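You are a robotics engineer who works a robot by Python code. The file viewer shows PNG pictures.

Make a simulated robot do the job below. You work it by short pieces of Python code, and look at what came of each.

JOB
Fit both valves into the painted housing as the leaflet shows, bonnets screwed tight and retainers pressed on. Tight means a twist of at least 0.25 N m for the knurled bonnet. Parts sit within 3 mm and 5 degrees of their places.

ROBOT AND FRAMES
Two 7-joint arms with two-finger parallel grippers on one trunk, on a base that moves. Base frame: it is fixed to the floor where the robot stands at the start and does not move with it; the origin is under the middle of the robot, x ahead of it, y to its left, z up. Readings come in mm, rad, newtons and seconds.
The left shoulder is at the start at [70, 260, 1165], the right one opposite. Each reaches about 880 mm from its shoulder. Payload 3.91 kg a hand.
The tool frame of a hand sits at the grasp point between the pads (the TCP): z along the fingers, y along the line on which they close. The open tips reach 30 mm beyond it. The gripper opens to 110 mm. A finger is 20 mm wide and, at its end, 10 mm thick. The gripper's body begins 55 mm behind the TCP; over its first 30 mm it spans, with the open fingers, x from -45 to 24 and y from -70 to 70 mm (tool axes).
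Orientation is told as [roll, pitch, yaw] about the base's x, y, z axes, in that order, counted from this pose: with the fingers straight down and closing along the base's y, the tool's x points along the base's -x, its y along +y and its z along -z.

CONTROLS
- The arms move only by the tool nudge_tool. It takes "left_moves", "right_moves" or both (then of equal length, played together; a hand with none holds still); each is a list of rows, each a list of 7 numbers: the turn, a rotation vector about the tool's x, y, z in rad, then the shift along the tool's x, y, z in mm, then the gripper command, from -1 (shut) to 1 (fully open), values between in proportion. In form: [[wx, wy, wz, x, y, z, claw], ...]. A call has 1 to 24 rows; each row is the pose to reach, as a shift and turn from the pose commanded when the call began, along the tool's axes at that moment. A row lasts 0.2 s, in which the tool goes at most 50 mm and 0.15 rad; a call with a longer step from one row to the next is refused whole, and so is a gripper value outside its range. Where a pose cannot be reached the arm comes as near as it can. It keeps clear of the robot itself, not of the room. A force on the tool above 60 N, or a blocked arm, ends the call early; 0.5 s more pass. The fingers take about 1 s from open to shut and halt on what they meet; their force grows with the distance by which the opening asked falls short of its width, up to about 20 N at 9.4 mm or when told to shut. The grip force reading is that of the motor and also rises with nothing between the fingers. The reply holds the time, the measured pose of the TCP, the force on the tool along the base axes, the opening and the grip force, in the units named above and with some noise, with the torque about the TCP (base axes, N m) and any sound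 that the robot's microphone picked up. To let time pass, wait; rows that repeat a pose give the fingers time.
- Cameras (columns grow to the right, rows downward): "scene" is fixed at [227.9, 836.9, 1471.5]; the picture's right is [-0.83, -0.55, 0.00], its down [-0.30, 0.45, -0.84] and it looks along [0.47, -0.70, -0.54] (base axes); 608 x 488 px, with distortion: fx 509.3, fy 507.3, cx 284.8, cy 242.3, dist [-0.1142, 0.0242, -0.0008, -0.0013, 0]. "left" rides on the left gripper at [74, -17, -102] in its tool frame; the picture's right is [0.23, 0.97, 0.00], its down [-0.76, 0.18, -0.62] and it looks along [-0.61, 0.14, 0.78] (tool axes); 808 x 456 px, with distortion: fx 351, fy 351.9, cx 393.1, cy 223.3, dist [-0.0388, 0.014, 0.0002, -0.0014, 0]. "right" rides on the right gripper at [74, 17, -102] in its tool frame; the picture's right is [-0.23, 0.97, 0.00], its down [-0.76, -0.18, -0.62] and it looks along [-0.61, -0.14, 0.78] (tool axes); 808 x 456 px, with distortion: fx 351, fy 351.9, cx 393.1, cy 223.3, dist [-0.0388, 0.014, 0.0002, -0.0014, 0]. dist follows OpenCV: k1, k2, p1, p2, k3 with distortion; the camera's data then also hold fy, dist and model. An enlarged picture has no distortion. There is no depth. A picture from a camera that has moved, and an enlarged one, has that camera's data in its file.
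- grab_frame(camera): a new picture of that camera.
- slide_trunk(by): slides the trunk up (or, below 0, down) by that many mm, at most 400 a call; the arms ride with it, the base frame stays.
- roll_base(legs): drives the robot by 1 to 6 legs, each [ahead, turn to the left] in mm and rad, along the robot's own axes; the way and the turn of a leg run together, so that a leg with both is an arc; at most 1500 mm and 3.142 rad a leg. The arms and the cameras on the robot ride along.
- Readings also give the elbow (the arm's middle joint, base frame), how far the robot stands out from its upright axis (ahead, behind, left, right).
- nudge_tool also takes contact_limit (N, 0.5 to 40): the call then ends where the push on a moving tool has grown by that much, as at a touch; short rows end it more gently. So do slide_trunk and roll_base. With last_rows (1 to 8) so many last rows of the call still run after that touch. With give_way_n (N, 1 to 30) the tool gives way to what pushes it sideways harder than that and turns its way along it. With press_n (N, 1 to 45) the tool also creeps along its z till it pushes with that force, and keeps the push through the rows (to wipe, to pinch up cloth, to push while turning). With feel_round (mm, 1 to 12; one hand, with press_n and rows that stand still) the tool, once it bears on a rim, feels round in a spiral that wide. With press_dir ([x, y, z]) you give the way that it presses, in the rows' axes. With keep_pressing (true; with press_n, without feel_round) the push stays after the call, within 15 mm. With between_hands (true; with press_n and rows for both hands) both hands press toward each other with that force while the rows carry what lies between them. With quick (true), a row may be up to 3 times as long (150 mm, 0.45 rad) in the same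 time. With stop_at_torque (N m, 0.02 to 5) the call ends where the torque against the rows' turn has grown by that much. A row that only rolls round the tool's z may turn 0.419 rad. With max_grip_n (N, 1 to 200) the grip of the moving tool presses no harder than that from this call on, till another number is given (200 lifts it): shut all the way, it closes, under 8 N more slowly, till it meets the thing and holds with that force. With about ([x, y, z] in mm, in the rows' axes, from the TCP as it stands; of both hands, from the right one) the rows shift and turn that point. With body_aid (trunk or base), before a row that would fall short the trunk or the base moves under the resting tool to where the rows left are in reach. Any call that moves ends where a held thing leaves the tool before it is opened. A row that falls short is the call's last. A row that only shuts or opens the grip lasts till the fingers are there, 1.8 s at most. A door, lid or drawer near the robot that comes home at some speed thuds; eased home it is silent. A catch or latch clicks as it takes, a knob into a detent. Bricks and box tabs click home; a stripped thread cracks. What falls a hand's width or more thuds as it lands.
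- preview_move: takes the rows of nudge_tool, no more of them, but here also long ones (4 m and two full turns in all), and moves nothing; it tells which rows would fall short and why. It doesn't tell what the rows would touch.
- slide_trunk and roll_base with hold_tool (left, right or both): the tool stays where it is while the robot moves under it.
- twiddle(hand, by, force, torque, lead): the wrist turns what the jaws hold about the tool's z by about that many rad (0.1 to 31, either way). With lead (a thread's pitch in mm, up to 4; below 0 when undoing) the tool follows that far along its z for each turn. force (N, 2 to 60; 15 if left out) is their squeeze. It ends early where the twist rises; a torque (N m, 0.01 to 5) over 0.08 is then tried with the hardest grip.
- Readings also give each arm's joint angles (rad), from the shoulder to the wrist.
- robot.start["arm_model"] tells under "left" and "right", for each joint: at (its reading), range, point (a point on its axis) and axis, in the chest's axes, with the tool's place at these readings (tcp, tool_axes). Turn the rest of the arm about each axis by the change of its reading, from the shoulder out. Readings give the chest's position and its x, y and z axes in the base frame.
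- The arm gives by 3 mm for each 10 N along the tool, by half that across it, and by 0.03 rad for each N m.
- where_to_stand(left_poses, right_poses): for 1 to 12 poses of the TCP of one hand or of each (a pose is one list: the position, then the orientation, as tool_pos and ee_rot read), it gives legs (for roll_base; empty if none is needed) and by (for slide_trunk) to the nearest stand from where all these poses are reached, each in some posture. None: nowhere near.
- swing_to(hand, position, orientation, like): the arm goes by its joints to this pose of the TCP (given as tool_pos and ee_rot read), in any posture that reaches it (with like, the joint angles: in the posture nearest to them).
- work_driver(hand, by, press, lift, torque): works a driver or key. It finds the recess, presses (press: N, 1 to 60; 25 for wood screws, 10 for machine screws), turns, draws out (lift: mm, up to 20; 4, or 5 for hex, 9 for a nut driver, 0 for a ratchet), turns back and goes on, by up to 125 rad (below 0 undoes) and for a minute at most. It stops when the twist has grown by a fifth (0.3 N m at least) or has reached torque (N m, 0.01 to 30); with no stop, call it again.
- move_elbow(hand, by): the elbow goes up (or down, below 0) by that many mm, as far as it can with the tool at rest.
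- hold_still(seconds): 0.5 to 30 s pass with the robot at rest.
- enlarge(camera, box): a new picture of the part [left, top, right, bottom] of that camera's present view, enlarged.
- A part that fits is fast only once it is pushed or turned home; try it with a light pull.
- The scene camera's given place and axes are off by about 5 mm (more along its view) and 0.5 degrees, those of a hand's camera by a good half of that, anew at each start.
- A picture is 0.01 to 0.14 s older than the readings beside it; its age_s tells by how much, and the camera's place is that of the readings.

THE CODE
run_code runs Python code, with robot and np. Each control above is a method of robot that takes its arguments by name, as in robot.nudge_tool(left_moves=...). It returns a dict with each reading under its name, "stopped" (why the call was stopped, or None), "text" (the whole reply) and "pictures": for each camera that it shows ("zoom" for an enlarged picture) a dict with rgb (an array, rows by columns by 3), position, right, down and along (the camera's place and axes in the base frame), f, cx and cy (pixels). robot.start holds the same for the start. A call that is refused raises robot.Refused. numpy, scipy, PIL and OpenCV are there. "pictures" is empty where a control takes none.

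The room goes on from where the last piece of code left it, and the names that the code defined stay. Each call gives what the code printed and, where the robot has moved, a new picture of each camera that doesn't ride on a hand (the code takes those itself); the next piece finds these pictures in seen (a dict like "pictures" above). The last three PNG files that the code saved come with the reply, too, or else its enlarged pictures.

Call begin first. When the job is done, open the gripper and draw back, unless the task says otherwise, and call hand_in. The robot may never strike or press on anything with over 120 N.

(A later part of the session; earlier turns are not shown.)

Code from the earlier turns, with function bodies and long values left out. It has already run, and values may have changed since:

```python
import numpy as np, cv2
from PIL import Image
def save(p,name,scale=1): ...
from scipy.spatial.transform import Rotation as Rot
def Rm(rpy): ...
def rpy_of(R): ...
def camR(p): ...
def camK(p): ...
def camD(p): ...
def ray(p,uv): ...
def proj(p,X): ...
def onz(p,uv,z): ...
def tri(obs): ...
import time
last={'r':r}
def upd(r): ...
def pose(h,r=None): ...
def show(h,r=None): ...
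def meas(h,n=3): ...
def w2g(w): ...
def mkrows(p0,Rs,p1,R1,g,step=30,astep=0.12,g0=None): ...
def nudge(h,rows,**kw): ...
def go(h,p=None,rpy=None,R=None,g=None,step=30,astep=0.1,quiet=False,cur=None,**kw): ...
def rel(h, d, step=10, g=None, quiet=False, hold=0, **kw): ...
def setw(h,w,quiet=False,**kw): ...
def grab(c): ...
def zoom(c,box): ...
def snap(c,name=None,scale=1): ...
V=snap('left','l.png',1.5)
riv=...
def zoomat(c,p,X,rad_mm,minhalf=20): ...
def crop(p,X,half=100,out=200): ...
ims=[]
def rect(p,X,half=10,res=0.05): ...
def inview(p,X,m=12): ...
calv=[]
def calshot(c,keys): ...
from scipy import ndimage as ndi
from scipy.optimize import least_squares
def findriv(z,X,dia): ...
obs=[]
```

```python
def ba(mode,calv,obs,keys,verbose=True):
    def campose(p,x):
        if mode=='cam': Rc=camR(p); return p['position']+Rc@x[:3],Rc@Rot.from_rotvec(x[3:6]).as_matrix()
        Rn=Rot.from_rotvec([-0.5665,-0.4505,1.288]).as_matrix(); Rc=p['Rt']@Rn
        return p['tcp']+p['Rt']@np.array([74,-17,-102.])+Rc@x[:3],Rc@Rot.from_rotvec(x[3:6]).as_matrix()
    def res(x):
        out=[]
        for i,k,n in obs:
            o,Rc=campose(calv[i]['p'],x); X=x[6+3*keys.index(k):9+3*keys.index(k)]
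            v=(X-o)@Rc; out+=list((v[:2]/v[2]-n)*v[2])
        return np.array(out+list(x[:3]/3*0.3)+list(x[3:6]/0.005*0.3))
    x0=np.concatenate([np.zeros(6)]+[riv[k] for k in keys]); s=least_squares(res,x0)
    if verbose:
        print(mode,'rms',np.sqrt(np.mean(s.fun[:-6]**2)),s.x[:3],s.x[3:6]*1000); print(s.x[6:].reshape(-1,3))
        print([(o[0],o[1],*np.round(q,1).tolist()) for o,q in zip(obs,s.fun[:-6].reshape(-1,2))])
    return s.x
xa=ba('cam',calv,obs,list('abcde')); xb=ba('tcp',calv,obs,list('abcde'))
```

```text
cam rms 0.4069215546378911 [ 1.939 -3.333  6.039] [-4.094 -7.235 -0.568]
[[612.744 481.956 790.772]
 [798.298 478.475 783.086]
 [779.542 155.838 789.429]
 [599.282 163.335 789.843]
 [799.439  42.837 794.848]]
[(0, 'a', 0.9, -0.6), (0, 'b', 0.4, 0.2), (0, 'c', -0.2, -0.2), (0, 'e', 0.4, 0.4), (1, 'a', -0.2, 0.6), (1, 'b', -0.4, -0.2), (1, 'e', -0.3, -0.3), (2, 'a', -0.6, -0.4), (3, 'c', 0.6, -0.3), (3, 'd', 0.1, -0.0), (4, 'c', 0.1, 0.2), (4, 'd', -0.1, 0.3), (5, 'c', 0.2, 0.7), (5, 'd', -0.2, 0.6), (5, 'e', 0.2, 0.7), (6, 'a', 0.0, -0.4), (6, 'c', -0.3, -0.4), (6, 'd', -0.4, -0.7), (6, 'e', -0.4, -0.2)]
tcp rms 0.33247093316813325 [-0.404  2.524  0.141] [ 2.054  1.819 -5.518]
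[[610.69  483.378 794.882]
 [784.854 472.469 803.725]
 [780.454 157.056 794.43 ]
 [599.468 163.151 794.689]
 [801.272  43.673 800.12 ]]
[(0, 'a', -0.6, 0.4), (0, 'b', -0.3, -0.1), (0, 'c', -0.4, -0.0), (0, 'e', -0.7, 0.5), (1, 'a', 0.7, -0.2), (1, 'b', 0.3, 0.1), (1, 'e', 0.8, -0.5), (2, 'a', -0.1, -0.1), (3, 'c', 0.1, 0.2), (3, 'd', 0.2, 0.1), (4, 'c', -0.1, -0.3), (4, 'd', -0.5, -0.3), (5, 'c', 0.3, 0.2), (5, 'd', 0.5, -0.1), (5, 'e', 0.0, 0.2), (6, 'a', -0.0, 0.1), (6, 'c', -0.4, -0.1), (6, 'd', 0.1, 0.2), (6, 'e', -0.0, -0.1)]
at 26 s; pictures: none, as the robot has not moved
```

```python
riv.update({'a':np.array([611.,483,793]),'b':np.array([793.,476,793]),'c':np.array([780.5,157,793]),'d':np.array([599.,163,793]),'e':np.array([801.,43.5,798])})
def tour(h,lst,keys):
    for pos,rpy in lst:
        p0,Rs=pose(h); t=robot.preview_move(**{h+'_moves':mkrows(p0,Rs,pos,Rm(rpy),1,60,0.3)})['text']
        if 'every row' not in t: print('skip',pos,t); continue
        r=go(h,pos,rpy,quiet=True)
        if r['stopped']: show(h); break
        upd(robot.hold_still(seconds=0.5)); calshot(h,keys)
setw('left',0)
tour('left',[([660,330,1060],[0,0,-3.1]),([680,300,1120],[0,0,-2.4]),([690,250,1120],[0,0,-1.57]),([680,330,1100],[0,0,-0.8]),([680,330,1100],[0,0,0]),([650,330,950],[0,-0.1,0]),([560,330,960],[0,-0.4,0]),([690,330,1000],[0,0.25,0.1]),([680,330,930],[0,0,0])],'abcde')
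def detect():
    obs=[]
    for i,e in enumerate(calv):
        e.setdefault('n',{})
        for k,z in e['z'].items():
            if k not in e['n']:
                b=findriv(z,riv[k],11.7 if k in 'efg' else 7.8)
                if b is None: e['n'][k]=None; continue
                v=(b[0]-z['position'])@camR(z); e['n'][k]=v[:2]/v[2]
            if e['n'][k] is not None: obs.append((i,k,e['n'][k]))
    return obs
for i,k,n in obs: calv[i].setdefault('n',{})[k]=n
obs=detect(); print(len(obs))
xa=ba('cam',calv,obs,list('abcde')); xb=ba('tcp',calv,obs,list('abcde'))
save(calv[-1]['p'],'l.png')
```

```text
left t 27.7 pos [718.7, 328.7, 1019.2] rot [-0.006, 0.004, -3.1] F [-0.4, 0.2, 0.1] M [0.01, 0.0, -0.01] w 0.0 gf 13.8 stop None
   >> left joints allow a turn about the tool's z of: [2.269, -3.84]
46
cam rms 0.6184692640818426 [ 2.444 -2.483  5.576] [ -0.693 -10.035   3.188]
[[613.41  483.407 788.765]
 [794.045 475.202 788.892]
 [779.275 155.213 788.914]
 [598.764 163.413 788.738]
 [799.059  40.631 793.551]]
[(0, 'a', 0.4, -0.3), (0, 'b', 0.7, 0.1), (0, 'c', 0.3, 0.5), (0, 'e', 0.6, 0.7), (1, 'a', -0.1, 0.6), (1, 'b', -0.1, 0.5), (1, 'e', -0.2, 0.0), (2, 'a', -0.5, 0.4), (3, 'c', 0.6, -0.2), (3, 'd', 0.3, 0.0), (4, 'c', 0.3, 0.6), (4, 'd', 0.5, 0.5), (5, 'c', -0.2, 1.1), (5, 'd', -0.1, 0.8), (5, 'e', 0.2, 1.4), (6, 'a', 0.1, -0.9), (6, 'c', -0.7, -0.3), (6, 'd', -0.5, -0.9), (6, 'e', -0.3, -0.4), (7, 'a', 0.3, 0.4), (7, 'd', -0.3, 0.7), (8, 'c', 0.1, -0.2), (8, 'e', 0.3, -0.4), (9, 'c', 1.5, -0.2), (9, 'd', 1.2, -0.2), (10, 'b', -0.8, -1.1), (10, 'c', -1.0, -1.0), (10, 'd', -1.1, -0.6), (10, 'e', -0.9, -1.0), (11, 'b', -1.1, 1.3), (11, 'c', 0.1, 1.0), (11, 'e', 0.7, 0.9), (12, 'a', -0.6, -0.2), (12, 'b', -0.2, -0.4), (12, 'c', 0.2, -0.4), (12, 'e', 0.7, -0.2), (13,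 'a', -0.4, -0.4), (13, 'b', -0.2, -0.6), (13, 'c', -0.6, -0.2), (13, 'e', -0.8, 0.1), (14, 'a', 0.5, -0.2), (14, 'c', -0.5, -0.7), (14, 'e', -0.4, -0.8), (15, 'a', 1.1, -0.2), (15, 'b', 0.8, 0.3), (15, 'c', -0.0, -0.0)]
tcp rms 0.5547262568490957 [-0.026  0.308  3.815] [ 3.276  1.027 -5.214]
[[610.419 483.994 789.292]
 [792.961 478.236 788.022]
 [780.477 156.914 790.018]
 [599.639 163.03  790.022]
 [801.253  43.004 794.992]]
[(0, 'a', -0.5, -0.4), (0, 'b', -0.6, -0.1), (0, 'c', -0.7, -0.1), (0, 'e', -0.9, -0.0), (1, 'a', 0.9, -1.0), (1, 'b', 0.6, -1.0), (1, 'e', 0.5, -1.1), (2, 'a', -0.1, -0.0), (3, 'c', -0.2, 0.5), (3, 'd', -0.0, 0.5), (4, 'c', -0.2, -0.3), (4, 'd', -0.4, -0.4), (5, 'c', 0.2, 0.0), (5, 'd', 0.7, -0.3), (5, 'e', -0.0, 0.1), (6, 'a', -0.3, -0.3), (6, 'c', -0.3, -0.4), (6, 'd', 0.3, -0.1), (6, 'e', 0.0, -0.5), (7, 'a', 0.4, 0.4), (7, 'd', -0.3, 1.0), (8, 'c', 0.1, -0.3), (8, 'e', 0.2, -0.1), (9, 'c', -0.5, 0.0), (9, 'd', -0.4, 0.1), (10, 'b', 0.2, 0.6), (10, 'c', -0.0, -0.0), (10, 'd', 0.5, -0.1), (10, 'e', -0.3, 0.1), (11, 'b', 0.6, 0.2), (11, 'c', 0.2, -0.8), (11, 'e', 0.1, -1.0), (12, 'a', -0.3, 1.0), (12, 'b', -0.4, 0.8), (12, 'c', 0.2, 0.5), (12, 'e', 0.4, 0.4), (13, 'a', -0.6, 0.2), (13, 'b', -0.6, 0.3), (13, 'c', -0.5, 0.6), (13, 'e', -0.4, 0.9), (14, 'a', -0.6, 1.7), (14, 'c', 0.4, 0.8), (14, 'e', 0.5, 0.7), (15, 'a', 1.1, -1.3), (15, 'b', 0.7, -0.8), (15, 'c', 0.2, -1.0)]
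at 48 s; pictures: scene, l.png
```

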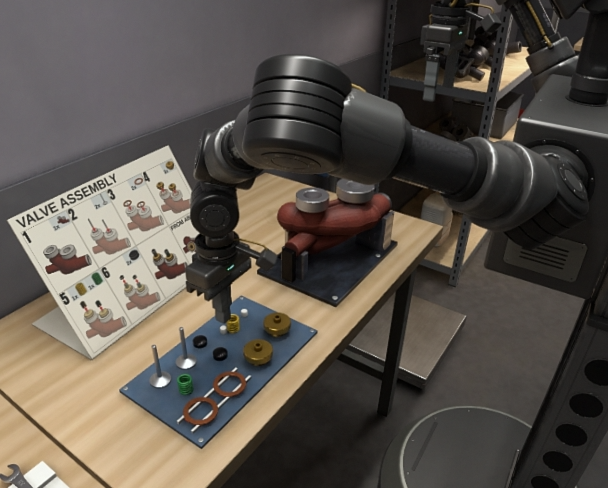

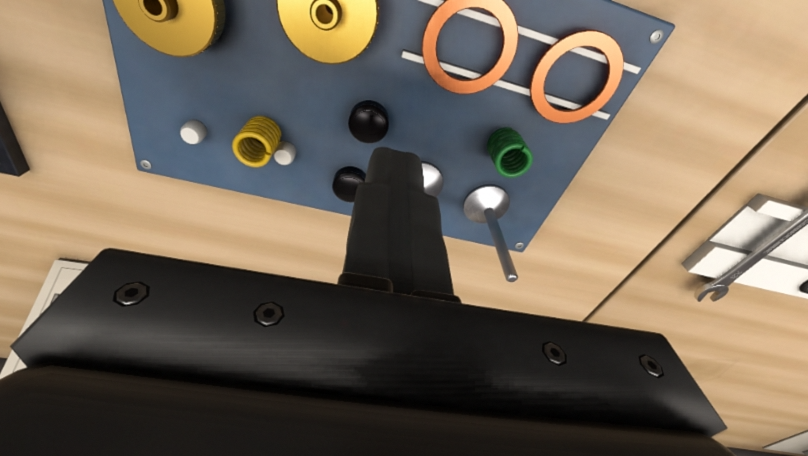

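```python
Rn={'left':Rot.from_rotvec([-0.5665,-0.4505,1.288]).as_matrix()}
def ba2(w,calv,obs,keys,h='left',verbose=True,fixed=None):
    def res(x):
        out=[]
        for i,k,n in obs:
            o,Rc=campose(calv[i]['p'],x,w,h); X=x[6+3*keys.index(k):9+3*keys.index(k)]
            v=(X-o)@Rc; out+=list((v[:2]/v[2]-n)*v[2])
        return np.array(out+list(x[:3]/2*0.8)+list(x[3:6]/0.004*0.8))
    x0=np.concatenate([np.zeros(6)]+[riv[k] for k in keys]); s=least_squares(res,x0)
    print(w,'rms',np.sqrt(np.mean(s.fun[:-6]**2)),s.x[:3],s.x[3:6]*1000)
    if verbose: print(s.x[6:].reshape(-1,3))
    return s.x
cn={'left':np.array([74,-17,-102.]),'right':np.array([74,17,-102.])}
def campose(p,x,w,h):
    R1=camR(p);R2=p['Rt']@Rn[h]; Rc=R1@Rot.from_rotvec(w*Rot.from_matrix(R1.T@R2).as_rotvec()).as_matrix()
    o=(1-w)*p['position']+w*(p['tcp']+p['Rt']@cn[h])
    return o+Rc@x[:3],Rc@Rot.from_rotvec(x[3:6]).as_matrix()
Rn['left']=Rot.from_matrix(np.array([e['p']['Rt'].T@camR(e['p']) for e in calv])).mean().as_matrix(); print(Rn['left'].T)
print(np.array([e['p']['Rt'].T@(e['p']['position']-e['p']['tcp']) for e in calv]).mean(0),np.array([e['p']['Rt'].T@(e['p']['position']-e['p']['tcp']) for e in calv]).std(0))
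for w in (0,0.3,0.5,0.7,1): x=ba2(w,calv,obs,list('abcde'),verbose=w==0.5)
go('left',[680,300,1090],[0,0,0],g=1)
print(robot.preview_move(right_moves=mkrows(*pose('right'),[450,-330,1200],Rm([0,0,0]),1))['text'])
go('right',[450,-330,1200],[0,0,0])
go('left',[730,-20,1080],[0,0,0])
V=snap('left','l.png',1.5)
```

```text
[[ 0.227  0.974  0.   ]
 [-0.762  0.178 -0.623]
 [-0.607  0.141  0.782]]
[  73.587  -17.22  -102.805] [1.176 0.721 0.896]
0 rms 0.6403890268511316 [ 1.607 -1.772  4.058] [-1.195 -7.18   1.786]
0.3 rms 0.45236324063496475 [ 1.098 -1.147  3.7  ] [-0.069 -4.936  0.062]
0.5 rms 0.39016203927837545 [ 0.759 -0.726  3.454] [ 0.673 -3.442 -1.089]
[[611.693 484.003 789.527]
 [793.66  477.088 789.22 ]
 [780.143 155.815 790.177]
 [599.177 163.03  790.295]
 [800.617  41.339 794.861]]
0.7 rms 0.4091547875285769 [ 0.421 -0.303  3.202] [ 1.409 -1.949 -2.24 ]
1 rms 0.5628241671067126 [-0.086  0.338  2.812] [ 2.499  0.288 -3.967]
left t 49.6 pos [680.3, 297.8, 1087.7] rot [-0.001, -0.002, 0.002] F [0.5, 0.3, -0.4] M [-0.03, 0.02, 0.01] w 109.6 gf 0.2 stop None
   >> left joints allow a turn about the tool's z of: [5.411, -0.524]
every row is in reach
right t 52.3 pos [450.4, -330.0, 1200.4] rot [0.001, -0.002, 0.001] F [-0.2, 0.1, -0.5] M [0.01, -0.01, 0.03] w 109.9 gf 0.1 stop None
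   >> right joints allow a turn about the tool's z of: [5.585, -0.349]
left t 53.9 pos [701.7, 146.1, 1084.8] rot [-0.001, -0.002, 0.002] F [-1.2, 0.2, -0.2] M [-0.04, 0.02, 0.02] w 109.6 gf 0.3 stop None
   >> left hand out of reach, approached as far as the arm can: row 6 (row 6: joint 2, 5 at its end (1 is at the shoulder); short by 22.0 mm and 0.0 rad) | left joints allow a turn about the tool's z of: [5.585, -0.175]
at 54 s; pictures: scene, l.png
```

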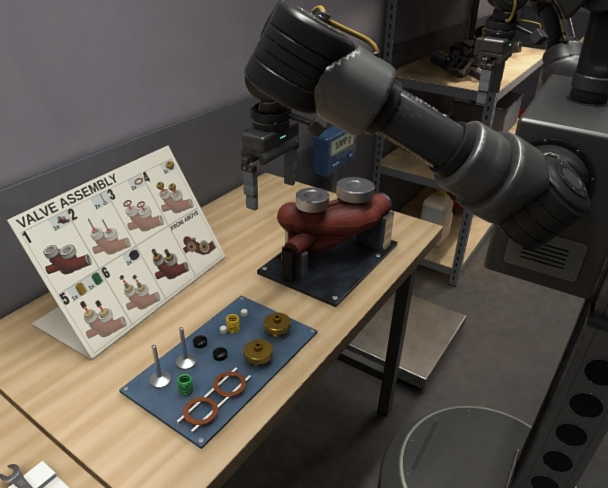

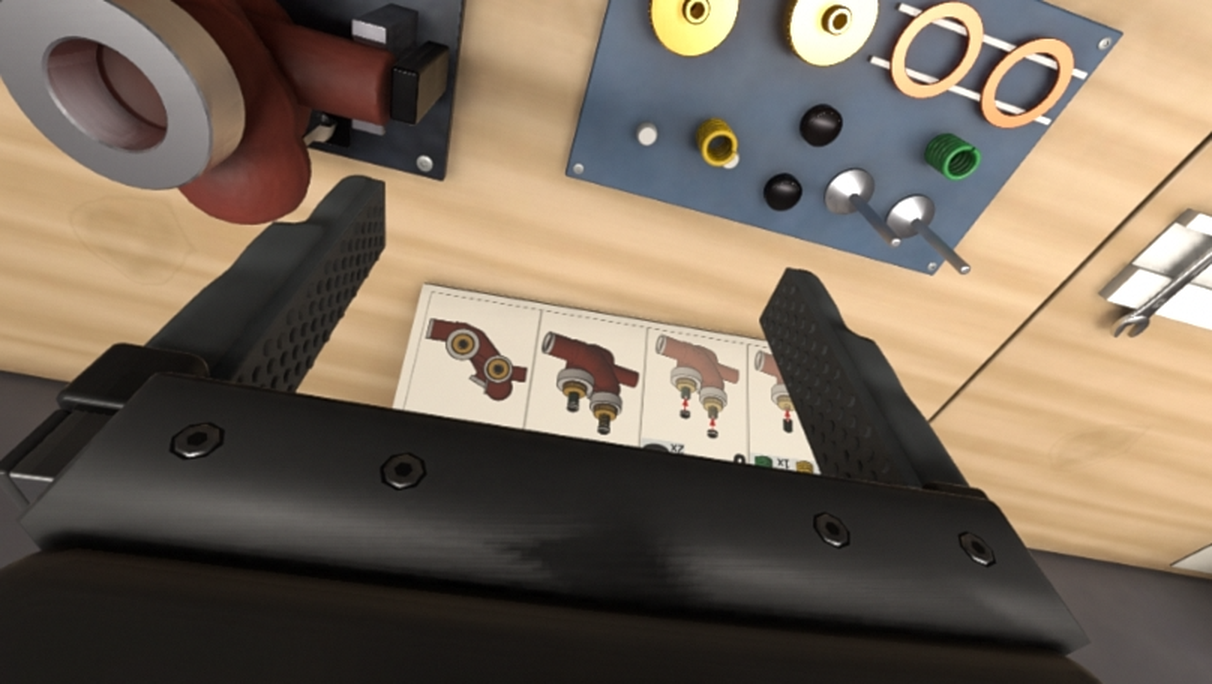

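```python
xL=ba2(0.55,calv,obs,list('abcde'))
AM=robot.start['arm_model']
def fk(h,q,full=False):
    m=AM[h]; T=np.eye(4); pts=[]
    for i in range(7):
        a=np.array(m['axis'][i]);a=a/np.linalg.norm(a);p=np.array(m['point'][i]); pts.append(T[:3,:3]@p+T[:3,3])
        R=cv2.Rodrigues(a*(q[i]-m['at'][i]))[0]; D=np.eye(4);D[:3,:3]=R;D[:3,3]=p-R@p; T=T@D
    P=T[:3,:3]@np.array(m['tcp'])+T[:3,3]; R=T[:3,:3]@np.array(m['tool_axes']).T
    return (P,R,pts) if full else (P,R)
def chest(r=None):
    r=r or last['r']; return np.array(r['chest position']),np.array(r['chest axes']).T
def ik(h,p,R,q0,dz=0,wm=1.0,cp=None):
    c,A=chest(); c=c+[0,0,dz] if cp is None else np.array(cp); pc=A.T@(np.array(p)-c); Rc=A.T@R
    lo,hi=np.array(AM[h]['range']).T; mid=(lo+hi)/2; hr=(hi-lo)/2
    def res(q):
        P,Rq=fk(h,q); return np.concatenate([(P-pc),300*cv2.Rodrigues(Rq@Rc.T)[0][:,0],wm*((q-mid)/hr)**3])
    s=least_squares(res,np.clip(q0,lo+1e-3,hi-1e-3),bounds=(lo,hi),max_nfev=80)
    return s.x,np.linalg.norm(s.fun[:6]),np.minimum(s.x-lo,hi-s.x)
r=last['r']; c,A=chest(); P,R=fk('left',r['left_joint angles']); print(c+A@P,r['left_tool_pos'],r['left_joint angles'],c)
pts=[[650,450,830],[765,432,880],[650,220,830],[700,300,1080],[735,-40,1080],[700,-140,1080],[700,-140,960]]
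for dz in (0,100,200,260):
    print('dz',dz)
    for p in pts:
        q,e,mg=ik('left',p,Rm([0,0,0]),np.array([1.2,0.9,0.8,1.5,0,1,0.]),dz,wm=2)
        print(p,q,round(e,1),round(mg.min(),2),(c+[0,0,dz]+A@fk('left',q,True)[2][3]).round())
```

```text
0.55 rms 0.3868952154664775 [ 0.674 -0.62   3.391] [ 0.858 -3.069 -1.377]
[[611.568 484.035 789.534]
 [793.621 477.21  789.167]
 [780.177 155.883 790.201]
 [599.203 163.03  790.339]
 [800.675  41.437 794.908]]
[ 701.33   147.475 1085.208] [701.7, 146.1, 1084.8] [-0.946, 2.564, 1.211, 1.801, -1.456, 0.499, 2.719] [ 194.2 -119.8 1164.9]
dz 0
[650, 450, 830] [1.846 0.26  2.268 1.588 0.798 0.255 2.848] 0.0 0.15 [ 611.  265. 1244.]
[765, 432, 880] [ 1.231  0.488  0.165  2.513 -0.001  2.007 -0.524] 571.0 0.0 [ 582.  326. 1083.]
[650, 220, 830] [ 1.982 -0.161  2.566  2.034  0.608  0.014  3.002] 15.5 0.0 [ 617.  101. 1292.]
[700, 300, 1080] [ 1.447  0.334  0.041  2.513 -0.001  2.007 -0.348] 384.0 0.0 [ 618.  270. 1152.]
[735, -40, 1080] [ 1.434 -0.372 -0.05   2.513  0.     2.007  0.365] 421.3 0.0 [ 616.    6. 1148.]
[700, -140, 1080] [ 1.435 -0.401 -0.195  2.513  0.207  2.007  0.563] 435.5 0.0 [ 610.   -9. 1149.]
[700, -140, 960] [ 1.325 -0.401 -0.226  2.513  0.169  2.007  0.542] 481.6 0.0 [ 606.  -10. 1111.]
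dz 100
[650, 450, 830] [1.604 0.299 2.363 1.406 0.78  0.151 2.947] 0.0 0.05 [ 616.  277. 1255.]
[765, 432, 880] [ 1.145  0.474  0.205  2.513 -0.     2.007 -0.524] 628.9 0.0 [ 576.  323. 1155.]
[650, 220, 830] [ 1.727 -0.117  2.566  1.887  0.641 -0.132  3.002] 32.4 0.0 [ 639.  117. 1298.]
[700, 300, 1080] [ 2.265 -0.052  2.449  1.83   0.625  0.492  3.002] 0.0 0.0 [ 567.  144. 1490.]
[735, -40, 1080] [ 1.348 -0.367 -0.081  2.513 -0.     2.007  0.365] 459.4 0.0 [ 613.    7. 1217.]
[700, -140, 1080] [ 1.344 -0.401 -0.221  2.513  0.175  2.007  0.545] 472.4 0.0 [ 607.   -9. 1217.]
[700, -140, 960] [ 1.233 -0.401 -0.254  2.513  0.142  2.007  0.533] 535.8 0.0 [ 599.  -10. 1179.]
dz 200
[650, 450, 830] [1.379 0.381 2.566 1.135 0.647 0.17  3.002] 1.3 0.0 [ 593.  301. 1274.]
[765, 432, 880] [ 1.062  0.457  0.242  2.513 -0.001  2.007 -0.524] 695.1 0.0 [ 568.  318. 1228.]
[650, 220, 830] [ 1.488 -0.064  2.566  1.679  0.665 -0.22   3.002] 57.0 0.0 [ 637.  137. 1308.]
[700, 300, 1080] [ 2.06  -0.006  2.521  1.794  0.571  0.305  3.002] 0.0 0.0 [ 607.  160. 1521.]
[735, -40, 1080] [ 1.26  -0.359 -0.112  2.513  0.     2.007  0.365] 512.5 0.0 [ 608.    8. 1287.]
[700, -140, 1080] [ 1.372 -0.371 -2.566  0.035  1.466  2.007 -1.295] 120.4 0.0 [ 597.   -9. 1271.]
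[700, -140, 960] [ 1.14  -0.401 -0.283  2.513  0.117  2.007  0.528] 600.1 0.0 [ 589.  -11. 1248.]
dz 260
[650, 450, 830] [1.249 0.374 2.566 1.048 0.658 0.08  3.002] 31.2 0.0 [ 580.  298. 1291.]
[765, 432, 880] [ 1.014  0.446  0.263  2.513 -0.001  2.007 -0.524] 737.9 0.0 [ 562.  315. 1272.]
[650, 220, 830] [ 1.353 -0.032  2.566  1.533  0.671 -0.25   3.002] 75.7 0.0 [ 625.  150. 1318.]
[700, 300, 1080] [1.93  0.028 2.566 1.737 0.543 0.215 3.002] 3.8 0.0 [ 624.  172. 1534.]
[735, -40, 1080] [ 1.208 -0.353 -0.13   2.513 -0.     2.007  0.365] 549.8 0.0 [ 604.   10. 1328.]
[700, -140, 1080] [ 1.196 -0.401 -0.266  2.513  0.132  2.007  0.53 ] 560.5 0.0 [ 595.  -11. 1327.]
[700, -140, 960] [ 1.086 -0.401 -0.301  2.513  0.103  2.007  0.529] 642.3 0.0 [ 582.  -12. 1291.]
at 54 s; pictures: none, as the robot has not moved
```

```python
rng=np.random.default_rng(0)
def ik6(h,p,zax,q0,dz=0,wm=1.0,cp=None):
    c,A=chest(); c=c+[0,0,dz] if cp is None else np.array(cp); pc=A.T@(np.array(p)-c); zc=A.T@np.array(zax,float)
    lo,hi=np.array(AM[h]['range']).T[:,:6]; mid=(lo+hi)/2; hr=(hi-lo)/2
    def res(q):
        P,Rq=fk(h,np.append(q,0)); return np.concatenate([(P-pc),300*(Rq[:,2]-zc),wm*((q-mid)/hr)**3])
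    s=least_squares(res,np.clip(q0[:6],lo+1e-3,hi-1e-3),bounds=(lo,hi),max_nfev=60)
    P,Rq,pt=fk(h,np.append(s.x,0),True)
    return s.x,np.linalg.norm(s.fun[:6]),np.minimum(s.x-lo,hi-s.x).min(),rpy_of(A@Rq)[2],c+A@pt[3]
lo,hi=np.array(AM['left']['range']).T
t0=time.time()
for dz in (0,150):
  for p in [[650,450,830],[650,220,830],[735,-40,1080],[700,-140,1080],[700,-140,960]]:
    sols=[]
    for i in range(14):
        q,e,mg,yaw,el=ik6('left',p,[0,0,-1],rng.uniform(lo,hi),dz,wm=3)
        if e<1.5 and not any(np.abs(q-s[0]).max()<0.3 for s in sols): sols.append((q,mg,yaw,el))
    print(dz,p)
    for s in sols: print('    ',s[0],round(s[1],2),'yaw@j7=0',round(s[2],2),s[3].round())
print(time.time()-t0)
```

```text
0 [650, 450, 830]
     [1.741 0.194 2.099 1.556 1.012 0.176] 0.45 yaw@j7=0 -2.95 [ 624.  244. 1212.]
     [-1.024  2.219  0.214  1.605 -0.659  0.293] 0.13 yaw@j7=0 -2.16 [ 473.  441. 1261.]
     [ 1.688  1.176 -2.021  1.513 -1.233  0.065] 0.23 yaw@j7=0 -1.9 [ 429.  481. 1172.]
0 [650, 220, 830]
     [ 1.885 -0.304  2.381  1.999  0.808  0.009] 0.1 yaw@j7=0 -3.13 [ 619.   52. 1258.]
     [ 1.723  0.815 -2.089  1.976 -1.155 -0.059] 0.31 yaw@j7=0 -2.68 [ 537.  401. 1193.]
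     [-1.152  2.523  0.531  2.004 -0.728  0.021] 0.0 yaw@j7=0 -2.77 [ 560.  351. 1270.]
0 [735, -40, 1080]
     [ 2.251  0.071 -2.126  1.538 -1.097  0.694] 0.37 yaw@j7=0 -3.0 [ 566.  145. 1391.]
0 [700, -140, 1080]
     [ 2.258 -0.126 -2.044  1.472 -1.067  0.732] 0.28 yaw@j7=0 3.1 [ 558.   69. 1390.]
0 [700, -140, 960]
     [ 1.994 -0.119 -2.028  1.524 -1.078  0.443] 0.28 yaw@j7=0 3.07 [ 607.   72. 1306.]
150 [650, 450, 830]
     [ 0.346  0.273  0.559  1.345  0.165 -1.784] 0.22 yaw@j7=0 0.79 [407. 260. 985.]
     [ 1.312  0.204  2.053  1.192  1.084 -0.083] 0.38 yaw@j7=0 3.02 [ 609.  248. 1208.]
     [ 1.119  1.05  -1.675  1.209 -1.027 -0.036] 0.44 yaw@j7=0 -1.72 [ 450.  456. 1219.]
150 [650, 220, 830]
     [ 1.472 -0.307  2.308  1.693  0.816 -0.178] 0.09 yaw@j7=0 2.93 [ 626.   52. 1258.]
     [ 0.163  0.121  0.014  1.729  0.354 -1.915] 0.09 yaw@j7=0 0.38 [352. 188. 950.]
     [ 1.236  0.772 -1.86   1.661 -1.065 -0.281] 0.4 yaw@j7=0 -2.41 [ 532.  386. 1211.]
150 [735, -40, 1080]
150 [700, -140, 1080]
     [ 1.924 -0.122 -2.03   1.514 -1.085  0.378] 0.28 yaw@j7=0 3.08 [ 616.   71. 1431.]
150 [700, -140, 960]
     [ 1.626 -0.136 -2.03   1.376 -1.121  0.142] 0.27 yaw@j7=0 -3.09 [ 633.   66. 1322.]
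15.945777893066406
at 54 s; pictures: none, as the robot has not moved
```

```python
go('left',[600,300,1180],[0,0,-0.6])
q,e,mg=ik('left',[600,300,1150],Rm([0,0,-1.57]),np.array([2.3,0.7,-2.1,1.9,-1.1,0.7,1.4]),wm=3); print(q,e,mg)
try:
    r=upd(robot.swing_to(hand='left',position=[600,300,1150],orientation=[0,0,-1.571],like=[float(v) for v in q])); print(r['text'])
except robot.Refused as ex: print('refused',ex)
```

```text
left t 55.9 pos [601.7, 300.8, 1179.9] rot [-0.002, -0.003, -0.605] F [0.6, -0.2, 0.2] M [0.01, -0.02, 0.0] w 109.6 gf 0.1 stop None
   >> left joints allow a turn about the tool's z of: [4.712, -1.222]
[ 2.788  0.835 -2.479  2.    -1.412  0.69   0.852] 0.0672559799647368 [0.179 1.237 0.087 0.513 0.054 1.317 2.149]
refused it found no way there; nothing moved
at 56 s; pictures: scene
```

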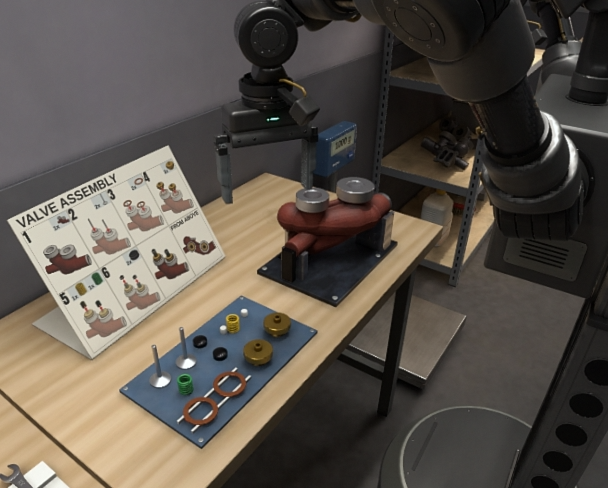

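```python
q0=np.array(last['r']['left_joint angles']); c,A=chest(); print(q0,c)
def pathinfo(h,q0,q1):
    P=np.array([c+A@fk(h,q0+(q1-q0)*t)[0] for t in np.linspace(0,1,21)]); E=np.array([c+A@fk(h,q0+(q1-q0)*t,True)[2][3] for t in np.linspace(0,1,21)])
    u=(P[-1]-P[0]);Ln=np.linalg.norm(u);u/=Ln; s=np.clip((P-P[0])@u,0,Ln); d=np.linalg.norm(P-P[0]-np.outer(s,u),axis=1)
    return round(d.max()),round(min(P[0,2],P[-1,2])-P[:,2].min()),P.min(0).round(),P.max(0).round(),E.max(0).round()
for p in ([600,450,1000],[550,550,1000],[500,550,1050],[650,450,1050],[680,350,1050],[600,600,1100]):
    q,e,mg=ik('left',p,Rm([0,0,-1.0]),np.array([1.7,1.2,-2.0,1.7,-1.1,0.3,1.4]),wm=3); print(p,q,round(e,1),round(mg.min(),2),pathinfo('left',q0,q))
p0,Rs=pose('left')
print(robot.preview_move(left_moves=mkrows(p0,Rs,[700,-140,1080],Rm([0,0,-1.57]),1,60,0.3))['text'])
```

```text
[-0.246  2.424  0.494  1.948 -1.297  0.796  1.777] [ 196.  -120.9 1165.1]
[600, 450, 1000] [ 2.557  1.201 -2.566  1.772 -1.466  0.291  0.981] 0.8 0.0 (139, 62, array([486., 299., 937.]), array([ 601.,  479., 1185.]), array([ 366.,  519., 1444.]))
[550, 550, 1000] [ 2.466  1.29  -2.566  1.394 -1.466  0.244  0.565] 54.3 0.0 (135, 58, array([481., 299., 910.]), array([ 601.,  554., 1189.]), array([ 359.,  519., 1444.]))
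[500, 550, 1050] [ 2.493  1.288 -2.566  1.355 -1.466  0.257  0.529] 123.1 0.0 (134, 63, array([483., 299., 917.]), array([ 601.,  561., 1191.]), array([ 359.,  519., 1444.]))
[650, 450, 1050] [ 2.505  1.014 -2.556  1.551 -1.448  0.442  0.894] 0.1 0.01 (145, 106, array([505., 299., 944.]), array([ 651.,  474., 1184.]), array([ 413.,  519., 1444.]))
[680, 350, 1050] [ 2.413  0.881 -2.428  1.721 -1.348  0.467  1.23 ] 0.0 0.12 (176, 95, array([518., 299., 955.]), array([ 680.,  447., 1181.]), array([ 453.,  519., 1444.]))
[600, 600, 1100] [ 2.443  1.096 -2.566  1.001 -1.466  0.385  0.326] 74.6 0.0 (163, 133, array([505., 299., 923.]), array([ 648.,  604., 1191.]), array([ 401.,  519., 1444.]))
left hand would fall short: row 4, 5, 6, 7, 8 (row 4: joint 2, 5 at its end (1 is at the shoulder); short by 40.0 mm and 0.07 rad; another posture of the arm reaches the last pose; with body_aid the robot looks for a place from which the rows are in reach)
at 56 s; pictures: scene
```

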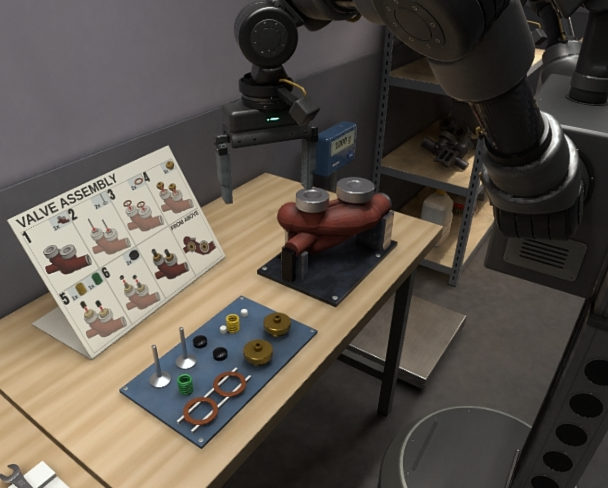

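```python
r=upd(robot.slide_trunk(by=220)); show('left'); c,A=chest(); q0=np.array(r['left_joint angles'])
best=None
for p in ([600,450,1100],[580,450,1080],[600,400,1100],[560,420,1080]):
    q,e,mg=ik('left',p,Rm([0,0,-1.0]),np.array([1.7,1.2,-2.0,1.7,-1.1,0.3,1.4]),wm=3); inf=pathinfo('left',q0,q); print(p,q,round(e,1),round(mg.min(),2),inf)
    if best is None and e<1 and inf[0]<190 and inf[1]<40: best=(p,q)
if best:
    try:
        r=upd(robot.swing_to(hand='left',position=best[0],orientation=[0,0,-1.0],like=[float(v) for v in best[1]])); print(r['text'])
    except robot.Refused as ex: print('refused',ex)
```

```text
left t 59.1 pos [601.6, 301.5, 1397.8] rot [-0.005, -0.005, -0.602] F [-0.6, 0.3, 0.4] M [0.03, 0.01, 0.0] w 109.6 gf 0.1 stop None
[600, 450, 1100] [ 1.941  1.323 -2.115  1.747 -1.374  0.055  0.965] 0.1 0.09 (165, 10, array([ 493.,  301., 1090.]), array([ 600.,  503., 1401.]), array([ 375.,  520., 1664.]))
[580, 450, 1080] [ 1.815  1.382 -2.008  1.795 -1.368  0.001  0.964] 0.1 0.1 (164, 2, array([ 490.,  301., 1078.]), array([ 600.,  507., 1400.]), array([ 358.,  520., 1664.]))
[600, 400, 1100] [ 1.95   1.272 -2.137  1.9   -1.345  0.039  1.162] 0.0 0.12 (168, 10, array([ 495.,  301., 1090.]), array([ 600.,  482., 1399.]), array([ 392.,  520., 1664.]))
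[560, 420, 1080] [ 1.799  1.408 -1.981  1.952 -1.385 -0.034  1.094] 0.1 0.08 (164, 1, array([ 481.,  301., 1079.]), array([ 600.,  494., 1399.]), array([ 357.,  520., 1664.]))
clock: 63.8
left_tool_pos: [600.4, 450.0, 1099.7]
left_ee_rot: [-0.002, -0.003, -0.999]
left_wrist_force: [-0.1, 0.3, -0.2]
left_moment: [0.03, 0.01, 0.03]
left_gripper_width: 109.6
left_gripper_force: 0.0
left_joint angles: [1.951, 1.318, -2.149, 1.74, -1.351, 0.059, 0.965]
left_elbow: [378.0, 502.8, 1415.8]
right_tool_pos: [450.2, -330.5, 1420.6]
right_ee_rot: [0.001, -0.002, 0.001]
right_wrist_force: [0.1, -0.7, 0.2]
right_moment: [0.0, 0.01, 0.0]
right_gripper_width: 109.9
right_gripper_force: 0.0
right_joint angles: [2.595, 0.696, -1.421, 2.506, -1.213, 1.089, -2.606]
right_elbow: [427.2, -596.0, 1655.0]
trunk travel left (down, up): [-895.0, 45.0]
robot x, y, heading: [197.5, -118.4, 0.01]
stands out: [476.0, 284.0, 690.0, 548.0]
chest position: [195.3, -120.6, 1388.8]
chest axes: [[0.9999, 0.0106, -0.0003], [-0.0106, 0.9999, 0.0], [0.0003, 0.0, 1.0]]
at 64 s; pictures: scene
```

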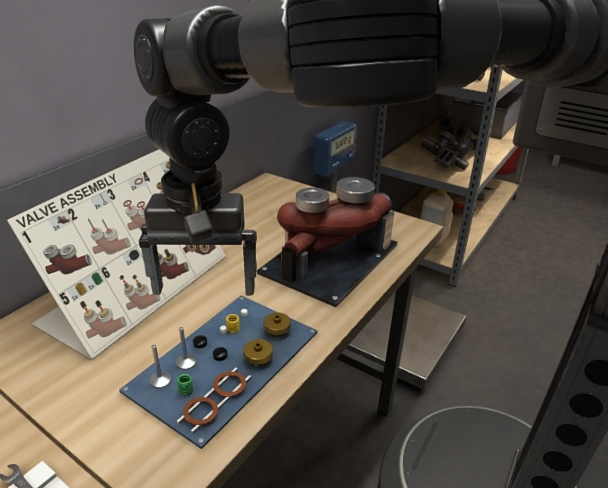

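```python
def prev(h,p,rpy,R=None):
    p0,Rs=pose(h); t=robot.preview_move(**{h+'_moves':mkrows(p0,Rs,p,Rm(rpy) if R is None else R,1,60,0.3)})['text']
    ok='every row' in t
    if not ok: print('PREVIEW',p,t)
    return ok
def sgo(h,p,rpy,**kw):
    if not prev(h,p,rpy): raise RuntimeError('unreachable')
    r=go(h,p,rpy,**kw)
    if r['stopped']: raise RuntimeError('stopped '+str(r['stopped']))
    return r
sgo('left',[670,200,1220],[0,0,-1.571])
r=upd(robot.slide_trunk(by=-130)); show('left')
sgo('left',[730,-60,1080],[0,0,-1.571]); print(last['r']['left_joint angles'],last['r']['chest position'])
V=snap('left','l.png',1.5)
```

```text
left t 66.5 pos [671.7, 201.4, 1223.8] rot [-0.001, 0.005, -1.57] F [0.1, 0.2, -0.2] M [0.02, 0.0, 0.01] w 109.6 gf 0.1 stop None
   >> left joints allow a turn about the tool's z of: [4.189, -1.745]
left t 68.7 pos [671.5, 200.6, 1095.5] rot [0.0, 0.005, -1.57] F [-0.7, 0.3, 0.3] M [0.04, 0.01, 0.0] w 109.6 gf 0.1 stop None
left t 71.1 pos [728.6, -60.2, 1079.8] rot [0.002, 0.0, -1.576] F [0.5, 0.0, -0.8] M [-0.02, 0.01, 0.01] w 109.6 gf 0.0 stop None
   >> left joints allow a turn about the tool's z of: [4.712, -1.571]
[2.005, 0.077, -1.974, 1.571, -1.204, 0.431, 1.47] [195.3, -118.9, 1254.8]
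at 71 s; pictures: scene, l.png
```

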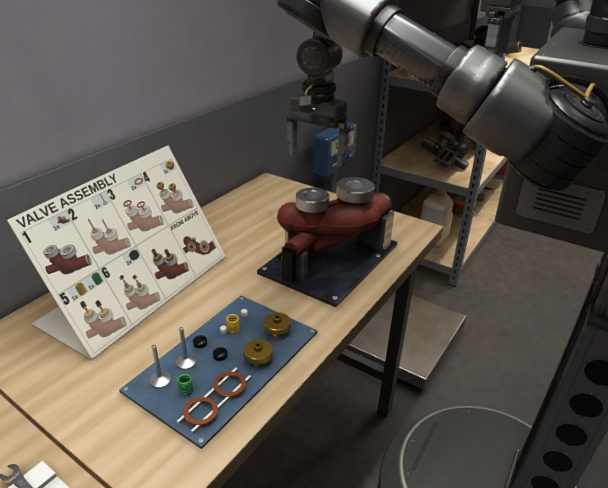

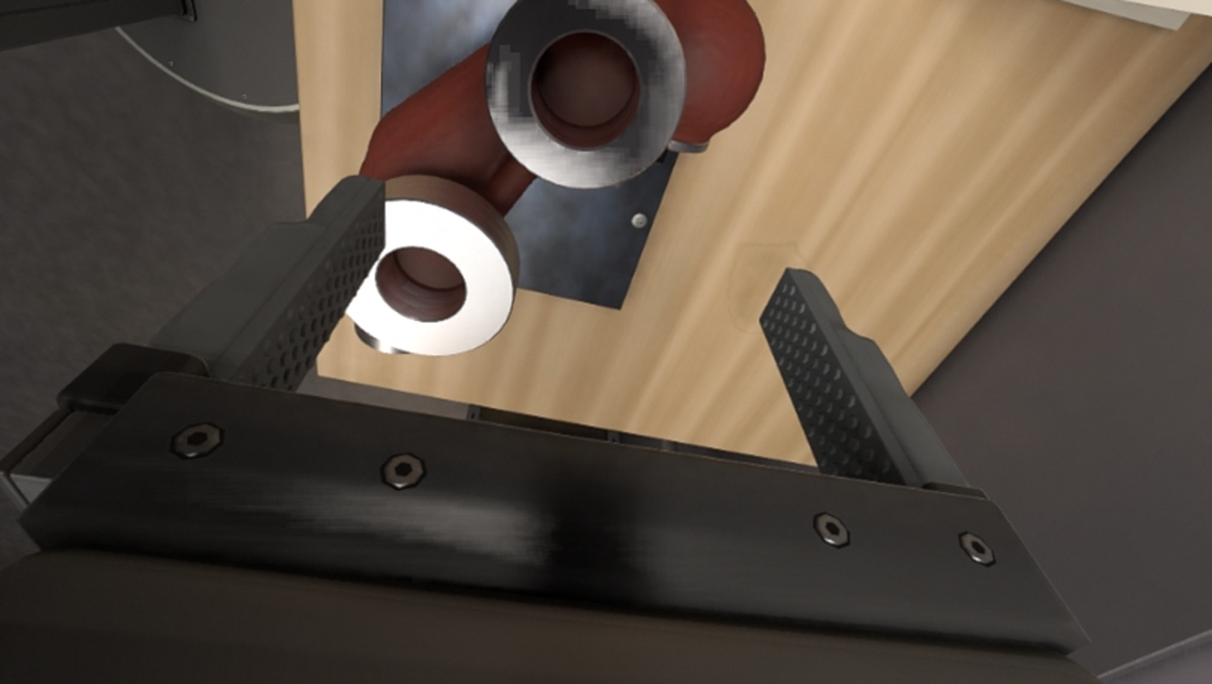

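```python
XC={'left':xL[:6]}
def fix(z,c):
    z=dict(z); z['cam']=c
    if c=='scene':
        if 'scene' in XC:
            x=XC['scene'];Rc=camR(z); o=z['position']+Rc@x[:3]; Rc=Rc@Rot.from_rotvec(x[3:6]).as_matrix()
        else: return z
    else:
        z['tcp'],z['Rt']=pose(c); z['raw']={k:z[k] for k in ('position','right','down','along','tcp','Rt')}
        if c not in XC: return z
        o,Rc=campose(z,XC[c],0.55,c)
        # best guess of the tool pose that goes with this camera pose
        Rc0=Rc@Rot.from_rotvec(XC[c][3:6]).as_matrix().T; z['Rt']=Rc0@Rn[c].T; z['tcp']=o-Rc0@XC[c][:3]-z['Rt']@cn[c]
    z['position']=o; z['right'],z['down'],z['along']=Rc.T; return z
def pic(c): return fix(grab(c),c)
def zat(c,X,rad,p=None):
    p=p or pic(c); return fix(zoomat(c,p,X,rad,minhalf=20 if c!='scene' else 30),c)
def pj(p,P):
    if 'dist' in p: return proj(p,P)
    Xc=(np.atleast_2d(P)-p['position'])@camR(p); return np.stack([p['f']*Xc[:,0]/Xc[:,2]+p['cx'],p['f']*Xc[:,1]/Xc[:,2]+p['cy']],-1)
def edges(p,C,r,s=3,angs=None,pol=0,chan=None):
    C=np.array(C,float); angs=np.linspace(0,2*np.pi,120,endpoint=False) if angs is None else np.radians(angs)
    rs=np.arange(r-s,r+s,0.04); P=C+np.stack([np.outer(np.cos(angs),rs),np.outer(np.sin(angs),rs),np.zeros((len(angs),len(rs)))],-1)
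    uv=pj(p,P.reshape(-1,3)).reshape(len(angs),len(rs),2).astype(np.float32); H,W=p['rgb'].shape[:2]
    img=cv2.GaussianBlur(p['rgb'].astype(np.float32),(0,0),0.8)
    im=cv2.remap(img,uv[...,0],uv[...,1],cv2.INTER_LINEAR,borderMode=cv2.BORDER_REPLICATE)
    if chan is not None: im=(im@np.array(chan,np.float32))[...,None]
    g=ndi.gaussian_filter1d(im,3,axis=1,order=1,mode='nearest')
    g=np.linalg.norm(g,axis=-1) if pol==0 else pol*g.sum(-1)
    j=g.argmax(1); i=np.arange(len(angs)); ok=(j>2)&(j<len(rs)-3)&(g[i,j]>0.15)
    u=uv[i,j]; ok&=(u[:,0]>2)&(u[:,0]<W-3)&(u[:,1]>2)&(u[:,1]<H-3)
    return P[i,j][ok]
def ransac_circle(P,r0,tol=0.2,rtol=0.15,fixr=False):
    Q=P[:,:2];best=(0,None)
    if len(Q)<6: return None
    rg=np.random.default_rng(1)
    for it in range(400):
        a,b,c=Q[rg.choice(len(Q),3,replace=False)]
        M=2*np.array([b-a,c-a])
        if abs(np.linalg.det(M))<1e-3: continue
        ce=np.linalg.solve(M,[b@b-a@a,c@c-a@a]); r=np.linalg.norm(a-ce)
        if abs(r-r0)>rtol*r0: continue
        inl=np.abs(np.linalg.norm(Q-ce,axis=1)-r)<tol
        if inl.sum()>best[0]: best=(inl.sum(),inl,ce,r)
    if best[1] is None: return None
    inl=best[1]; x=np.array([*best[2],best[3]])
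    for it in range(2):
        x=least_squares(lambda x:np.append(np.linalg.norm(Q[inl]-x[:2],axis=1)-x[2],(x[2]-r0)*(100 if fixr else 0)),x).x
        n=np.abs(np.linalg.norm(Q-x[:2],axis=1)-x[2])<tol
        if n.sum()>5: inl=n
    return np.array([x[0],x[1],P[0,2]]),x[2],P[inl]
def circ(p,C,r,s=3,tol=0.2,rtol=0.15,fixr=False,**kw):
    f=ransac_circle(edges(p,C,r,s,**kw),r,tol,rtol,fixr)
    if f is None: return None
    f2=ransac_circle(edges(p,f[0],f[1],min(s,0.8),**kw),r if fixr else f[1],tol,0.1,fixr)
    return f2 or f
def over(p,cs=(),pts=(),scale=1):
    im=np.ascontiguousarray(p['rgb']).copy()
    if scale!=1: im=cv2.resize(im,None,fx=scale,fy=scale,interpolation=cv2.INTER_CUBIC)
    a=np.linspace(0,2*np.pi,60,endpoint=False)
    for C,r in cs:
        for u in pj(p,np.array(C)+r*np.stack([np.cos(a),np.sin(a),0*a],-1)): cv2.circle(im,tuple(int(round(v)) for v in (u+.5)*scale-.5),1,(0,255,0),-1)
    for X in pts:
        u=pj(p,np.array(X,float))[0]; cv2.drawMarker(im,tuple(int(round(v)) for v in (u+.5)*scale-.5),(255,0,255),cv2.MARKER_CROSS,10,1)
    return im
def out(im,name): Image.fromarray(im).save(name)
def joint_circle(fits):
    # fits: list of (pic, inlier points); solves x,y,z,r
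    x0=np.array([*fits[0][1].mean(0),15.])
    def res(x):
        o=[]
        for p,P in fits:
            d=P-p['position']; Q=p['position']+d*((x[2]-p['position'][2])/d[:,2])[:,None]; o.append(np.linalg.norm(Q[:,:2]-x[:2],axis=1)-x[3])
        return np.concatenate(o)
    s=least_squares(res,x0); return s.x,np.sqrt(np.mean(s.fun**2))
V=pic('left'); S=pic('scene')
A0,e1=tri([(V,np.array((586,90))/1.5),(S,(312,194))]); B0,e2=tri([(V,np.array((422,283))/1.5),(S,(356,184))]); print(A0,e1,B0,e2)
print(np.linalg.norm(onz(V,np.array((530,88))/1.5,A0[2])-onz(V,np.array((641,92))/1.5,A0[2])),np.linalg.norm(onz(V,np.array((487,85))/1.5,A0[2])-onz(V,np.array((685,95))/1.5,A0[2])))
zA=zat('left',A0,40);zB=zat('left',B0,40)
save(zA,'a.png');save(zB,'b.png')
zS=zat('scene',(A0+B0)/2,70); save(zS,'s.png',1.5)
```

```text
[727.102 -36.25  961.478] [5.22, 5.22] [ 668.766 -135.145  965.331] [6.3, 6.3]
43.21509507191582 77.17071382742441
at 71 s; pictures: a.png, b.png, s.png
```

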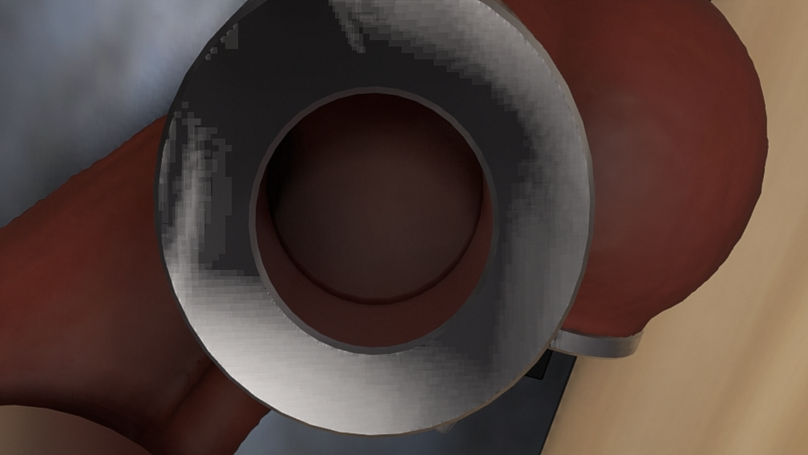

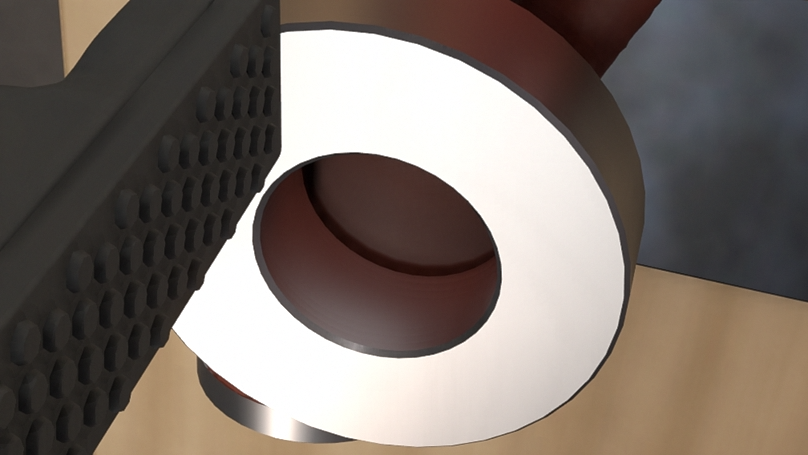

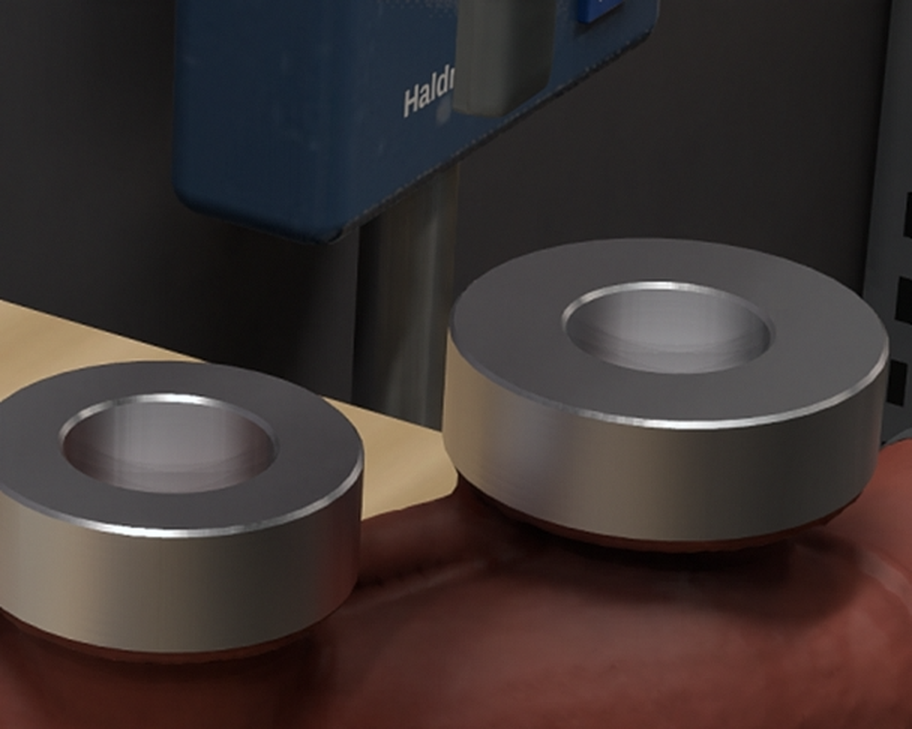

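```python
pv=[(zA,zB)]
for pos,rpy in [([715,-60,1070],[0,0,-0.4]),([690,-85,1070],[0,0,-2.1]),([700,-85,1070],[0,0,-3.1]),([700,-85,1070],[0,0,-4.2]),([690,-120,1070],[0,0,-5.0])]:
    if not prev('left',pos,rpy): continue
    r=go('left',pos,rpy,quiet=True,astep=0.14)
    if r['stopped']: show('left'); break
    upd(robot.hold_still(seconds=0.5)); V=pic('left')
    pv.append(tuple(zat('left',X,50,V) if inview(V,X) else None for X in (A0,B0)))
show('left')
def tile(ims,cols,w=404):
    ims=[np.zeros((10,18,3),np.uint8) if i is None else i for i in ims]
    h=max(int(i.shape[0]*w/i.shape[1]) for i in ims)
    o=[]
    for i in ims:
        j=cv2.resize(i,(w,int(i.shape[0]*w/i.shape[1])),interpolation=cv2.INTER_AREA); k=np.zeros((h,w,3),np.uint8);k[:j.shape[0]]=j;o.append(k)
    while len(o)%cols:o.append(np.zeros_like(o[0]))
    return np.vstack([np.hstack(o[i:i+cols]) for i in range(0,len(o),cols)])
out(tile([None if z is None else over(z,[(X,21.5)]) for pr in pv for z,X in zip(pr,(A0,B0))],4,380),'m.png')
```

```text
left t 84.8 pos [688.6, -117.2, 1070.0] rot [0.003, 0.0, 1.285] F [0.1, -0.5, -0.6] M [0.02, 0.01, 0.04] w 109.6 gf 0.1 stop None
at 85 s; pictures: scene, m.png
```

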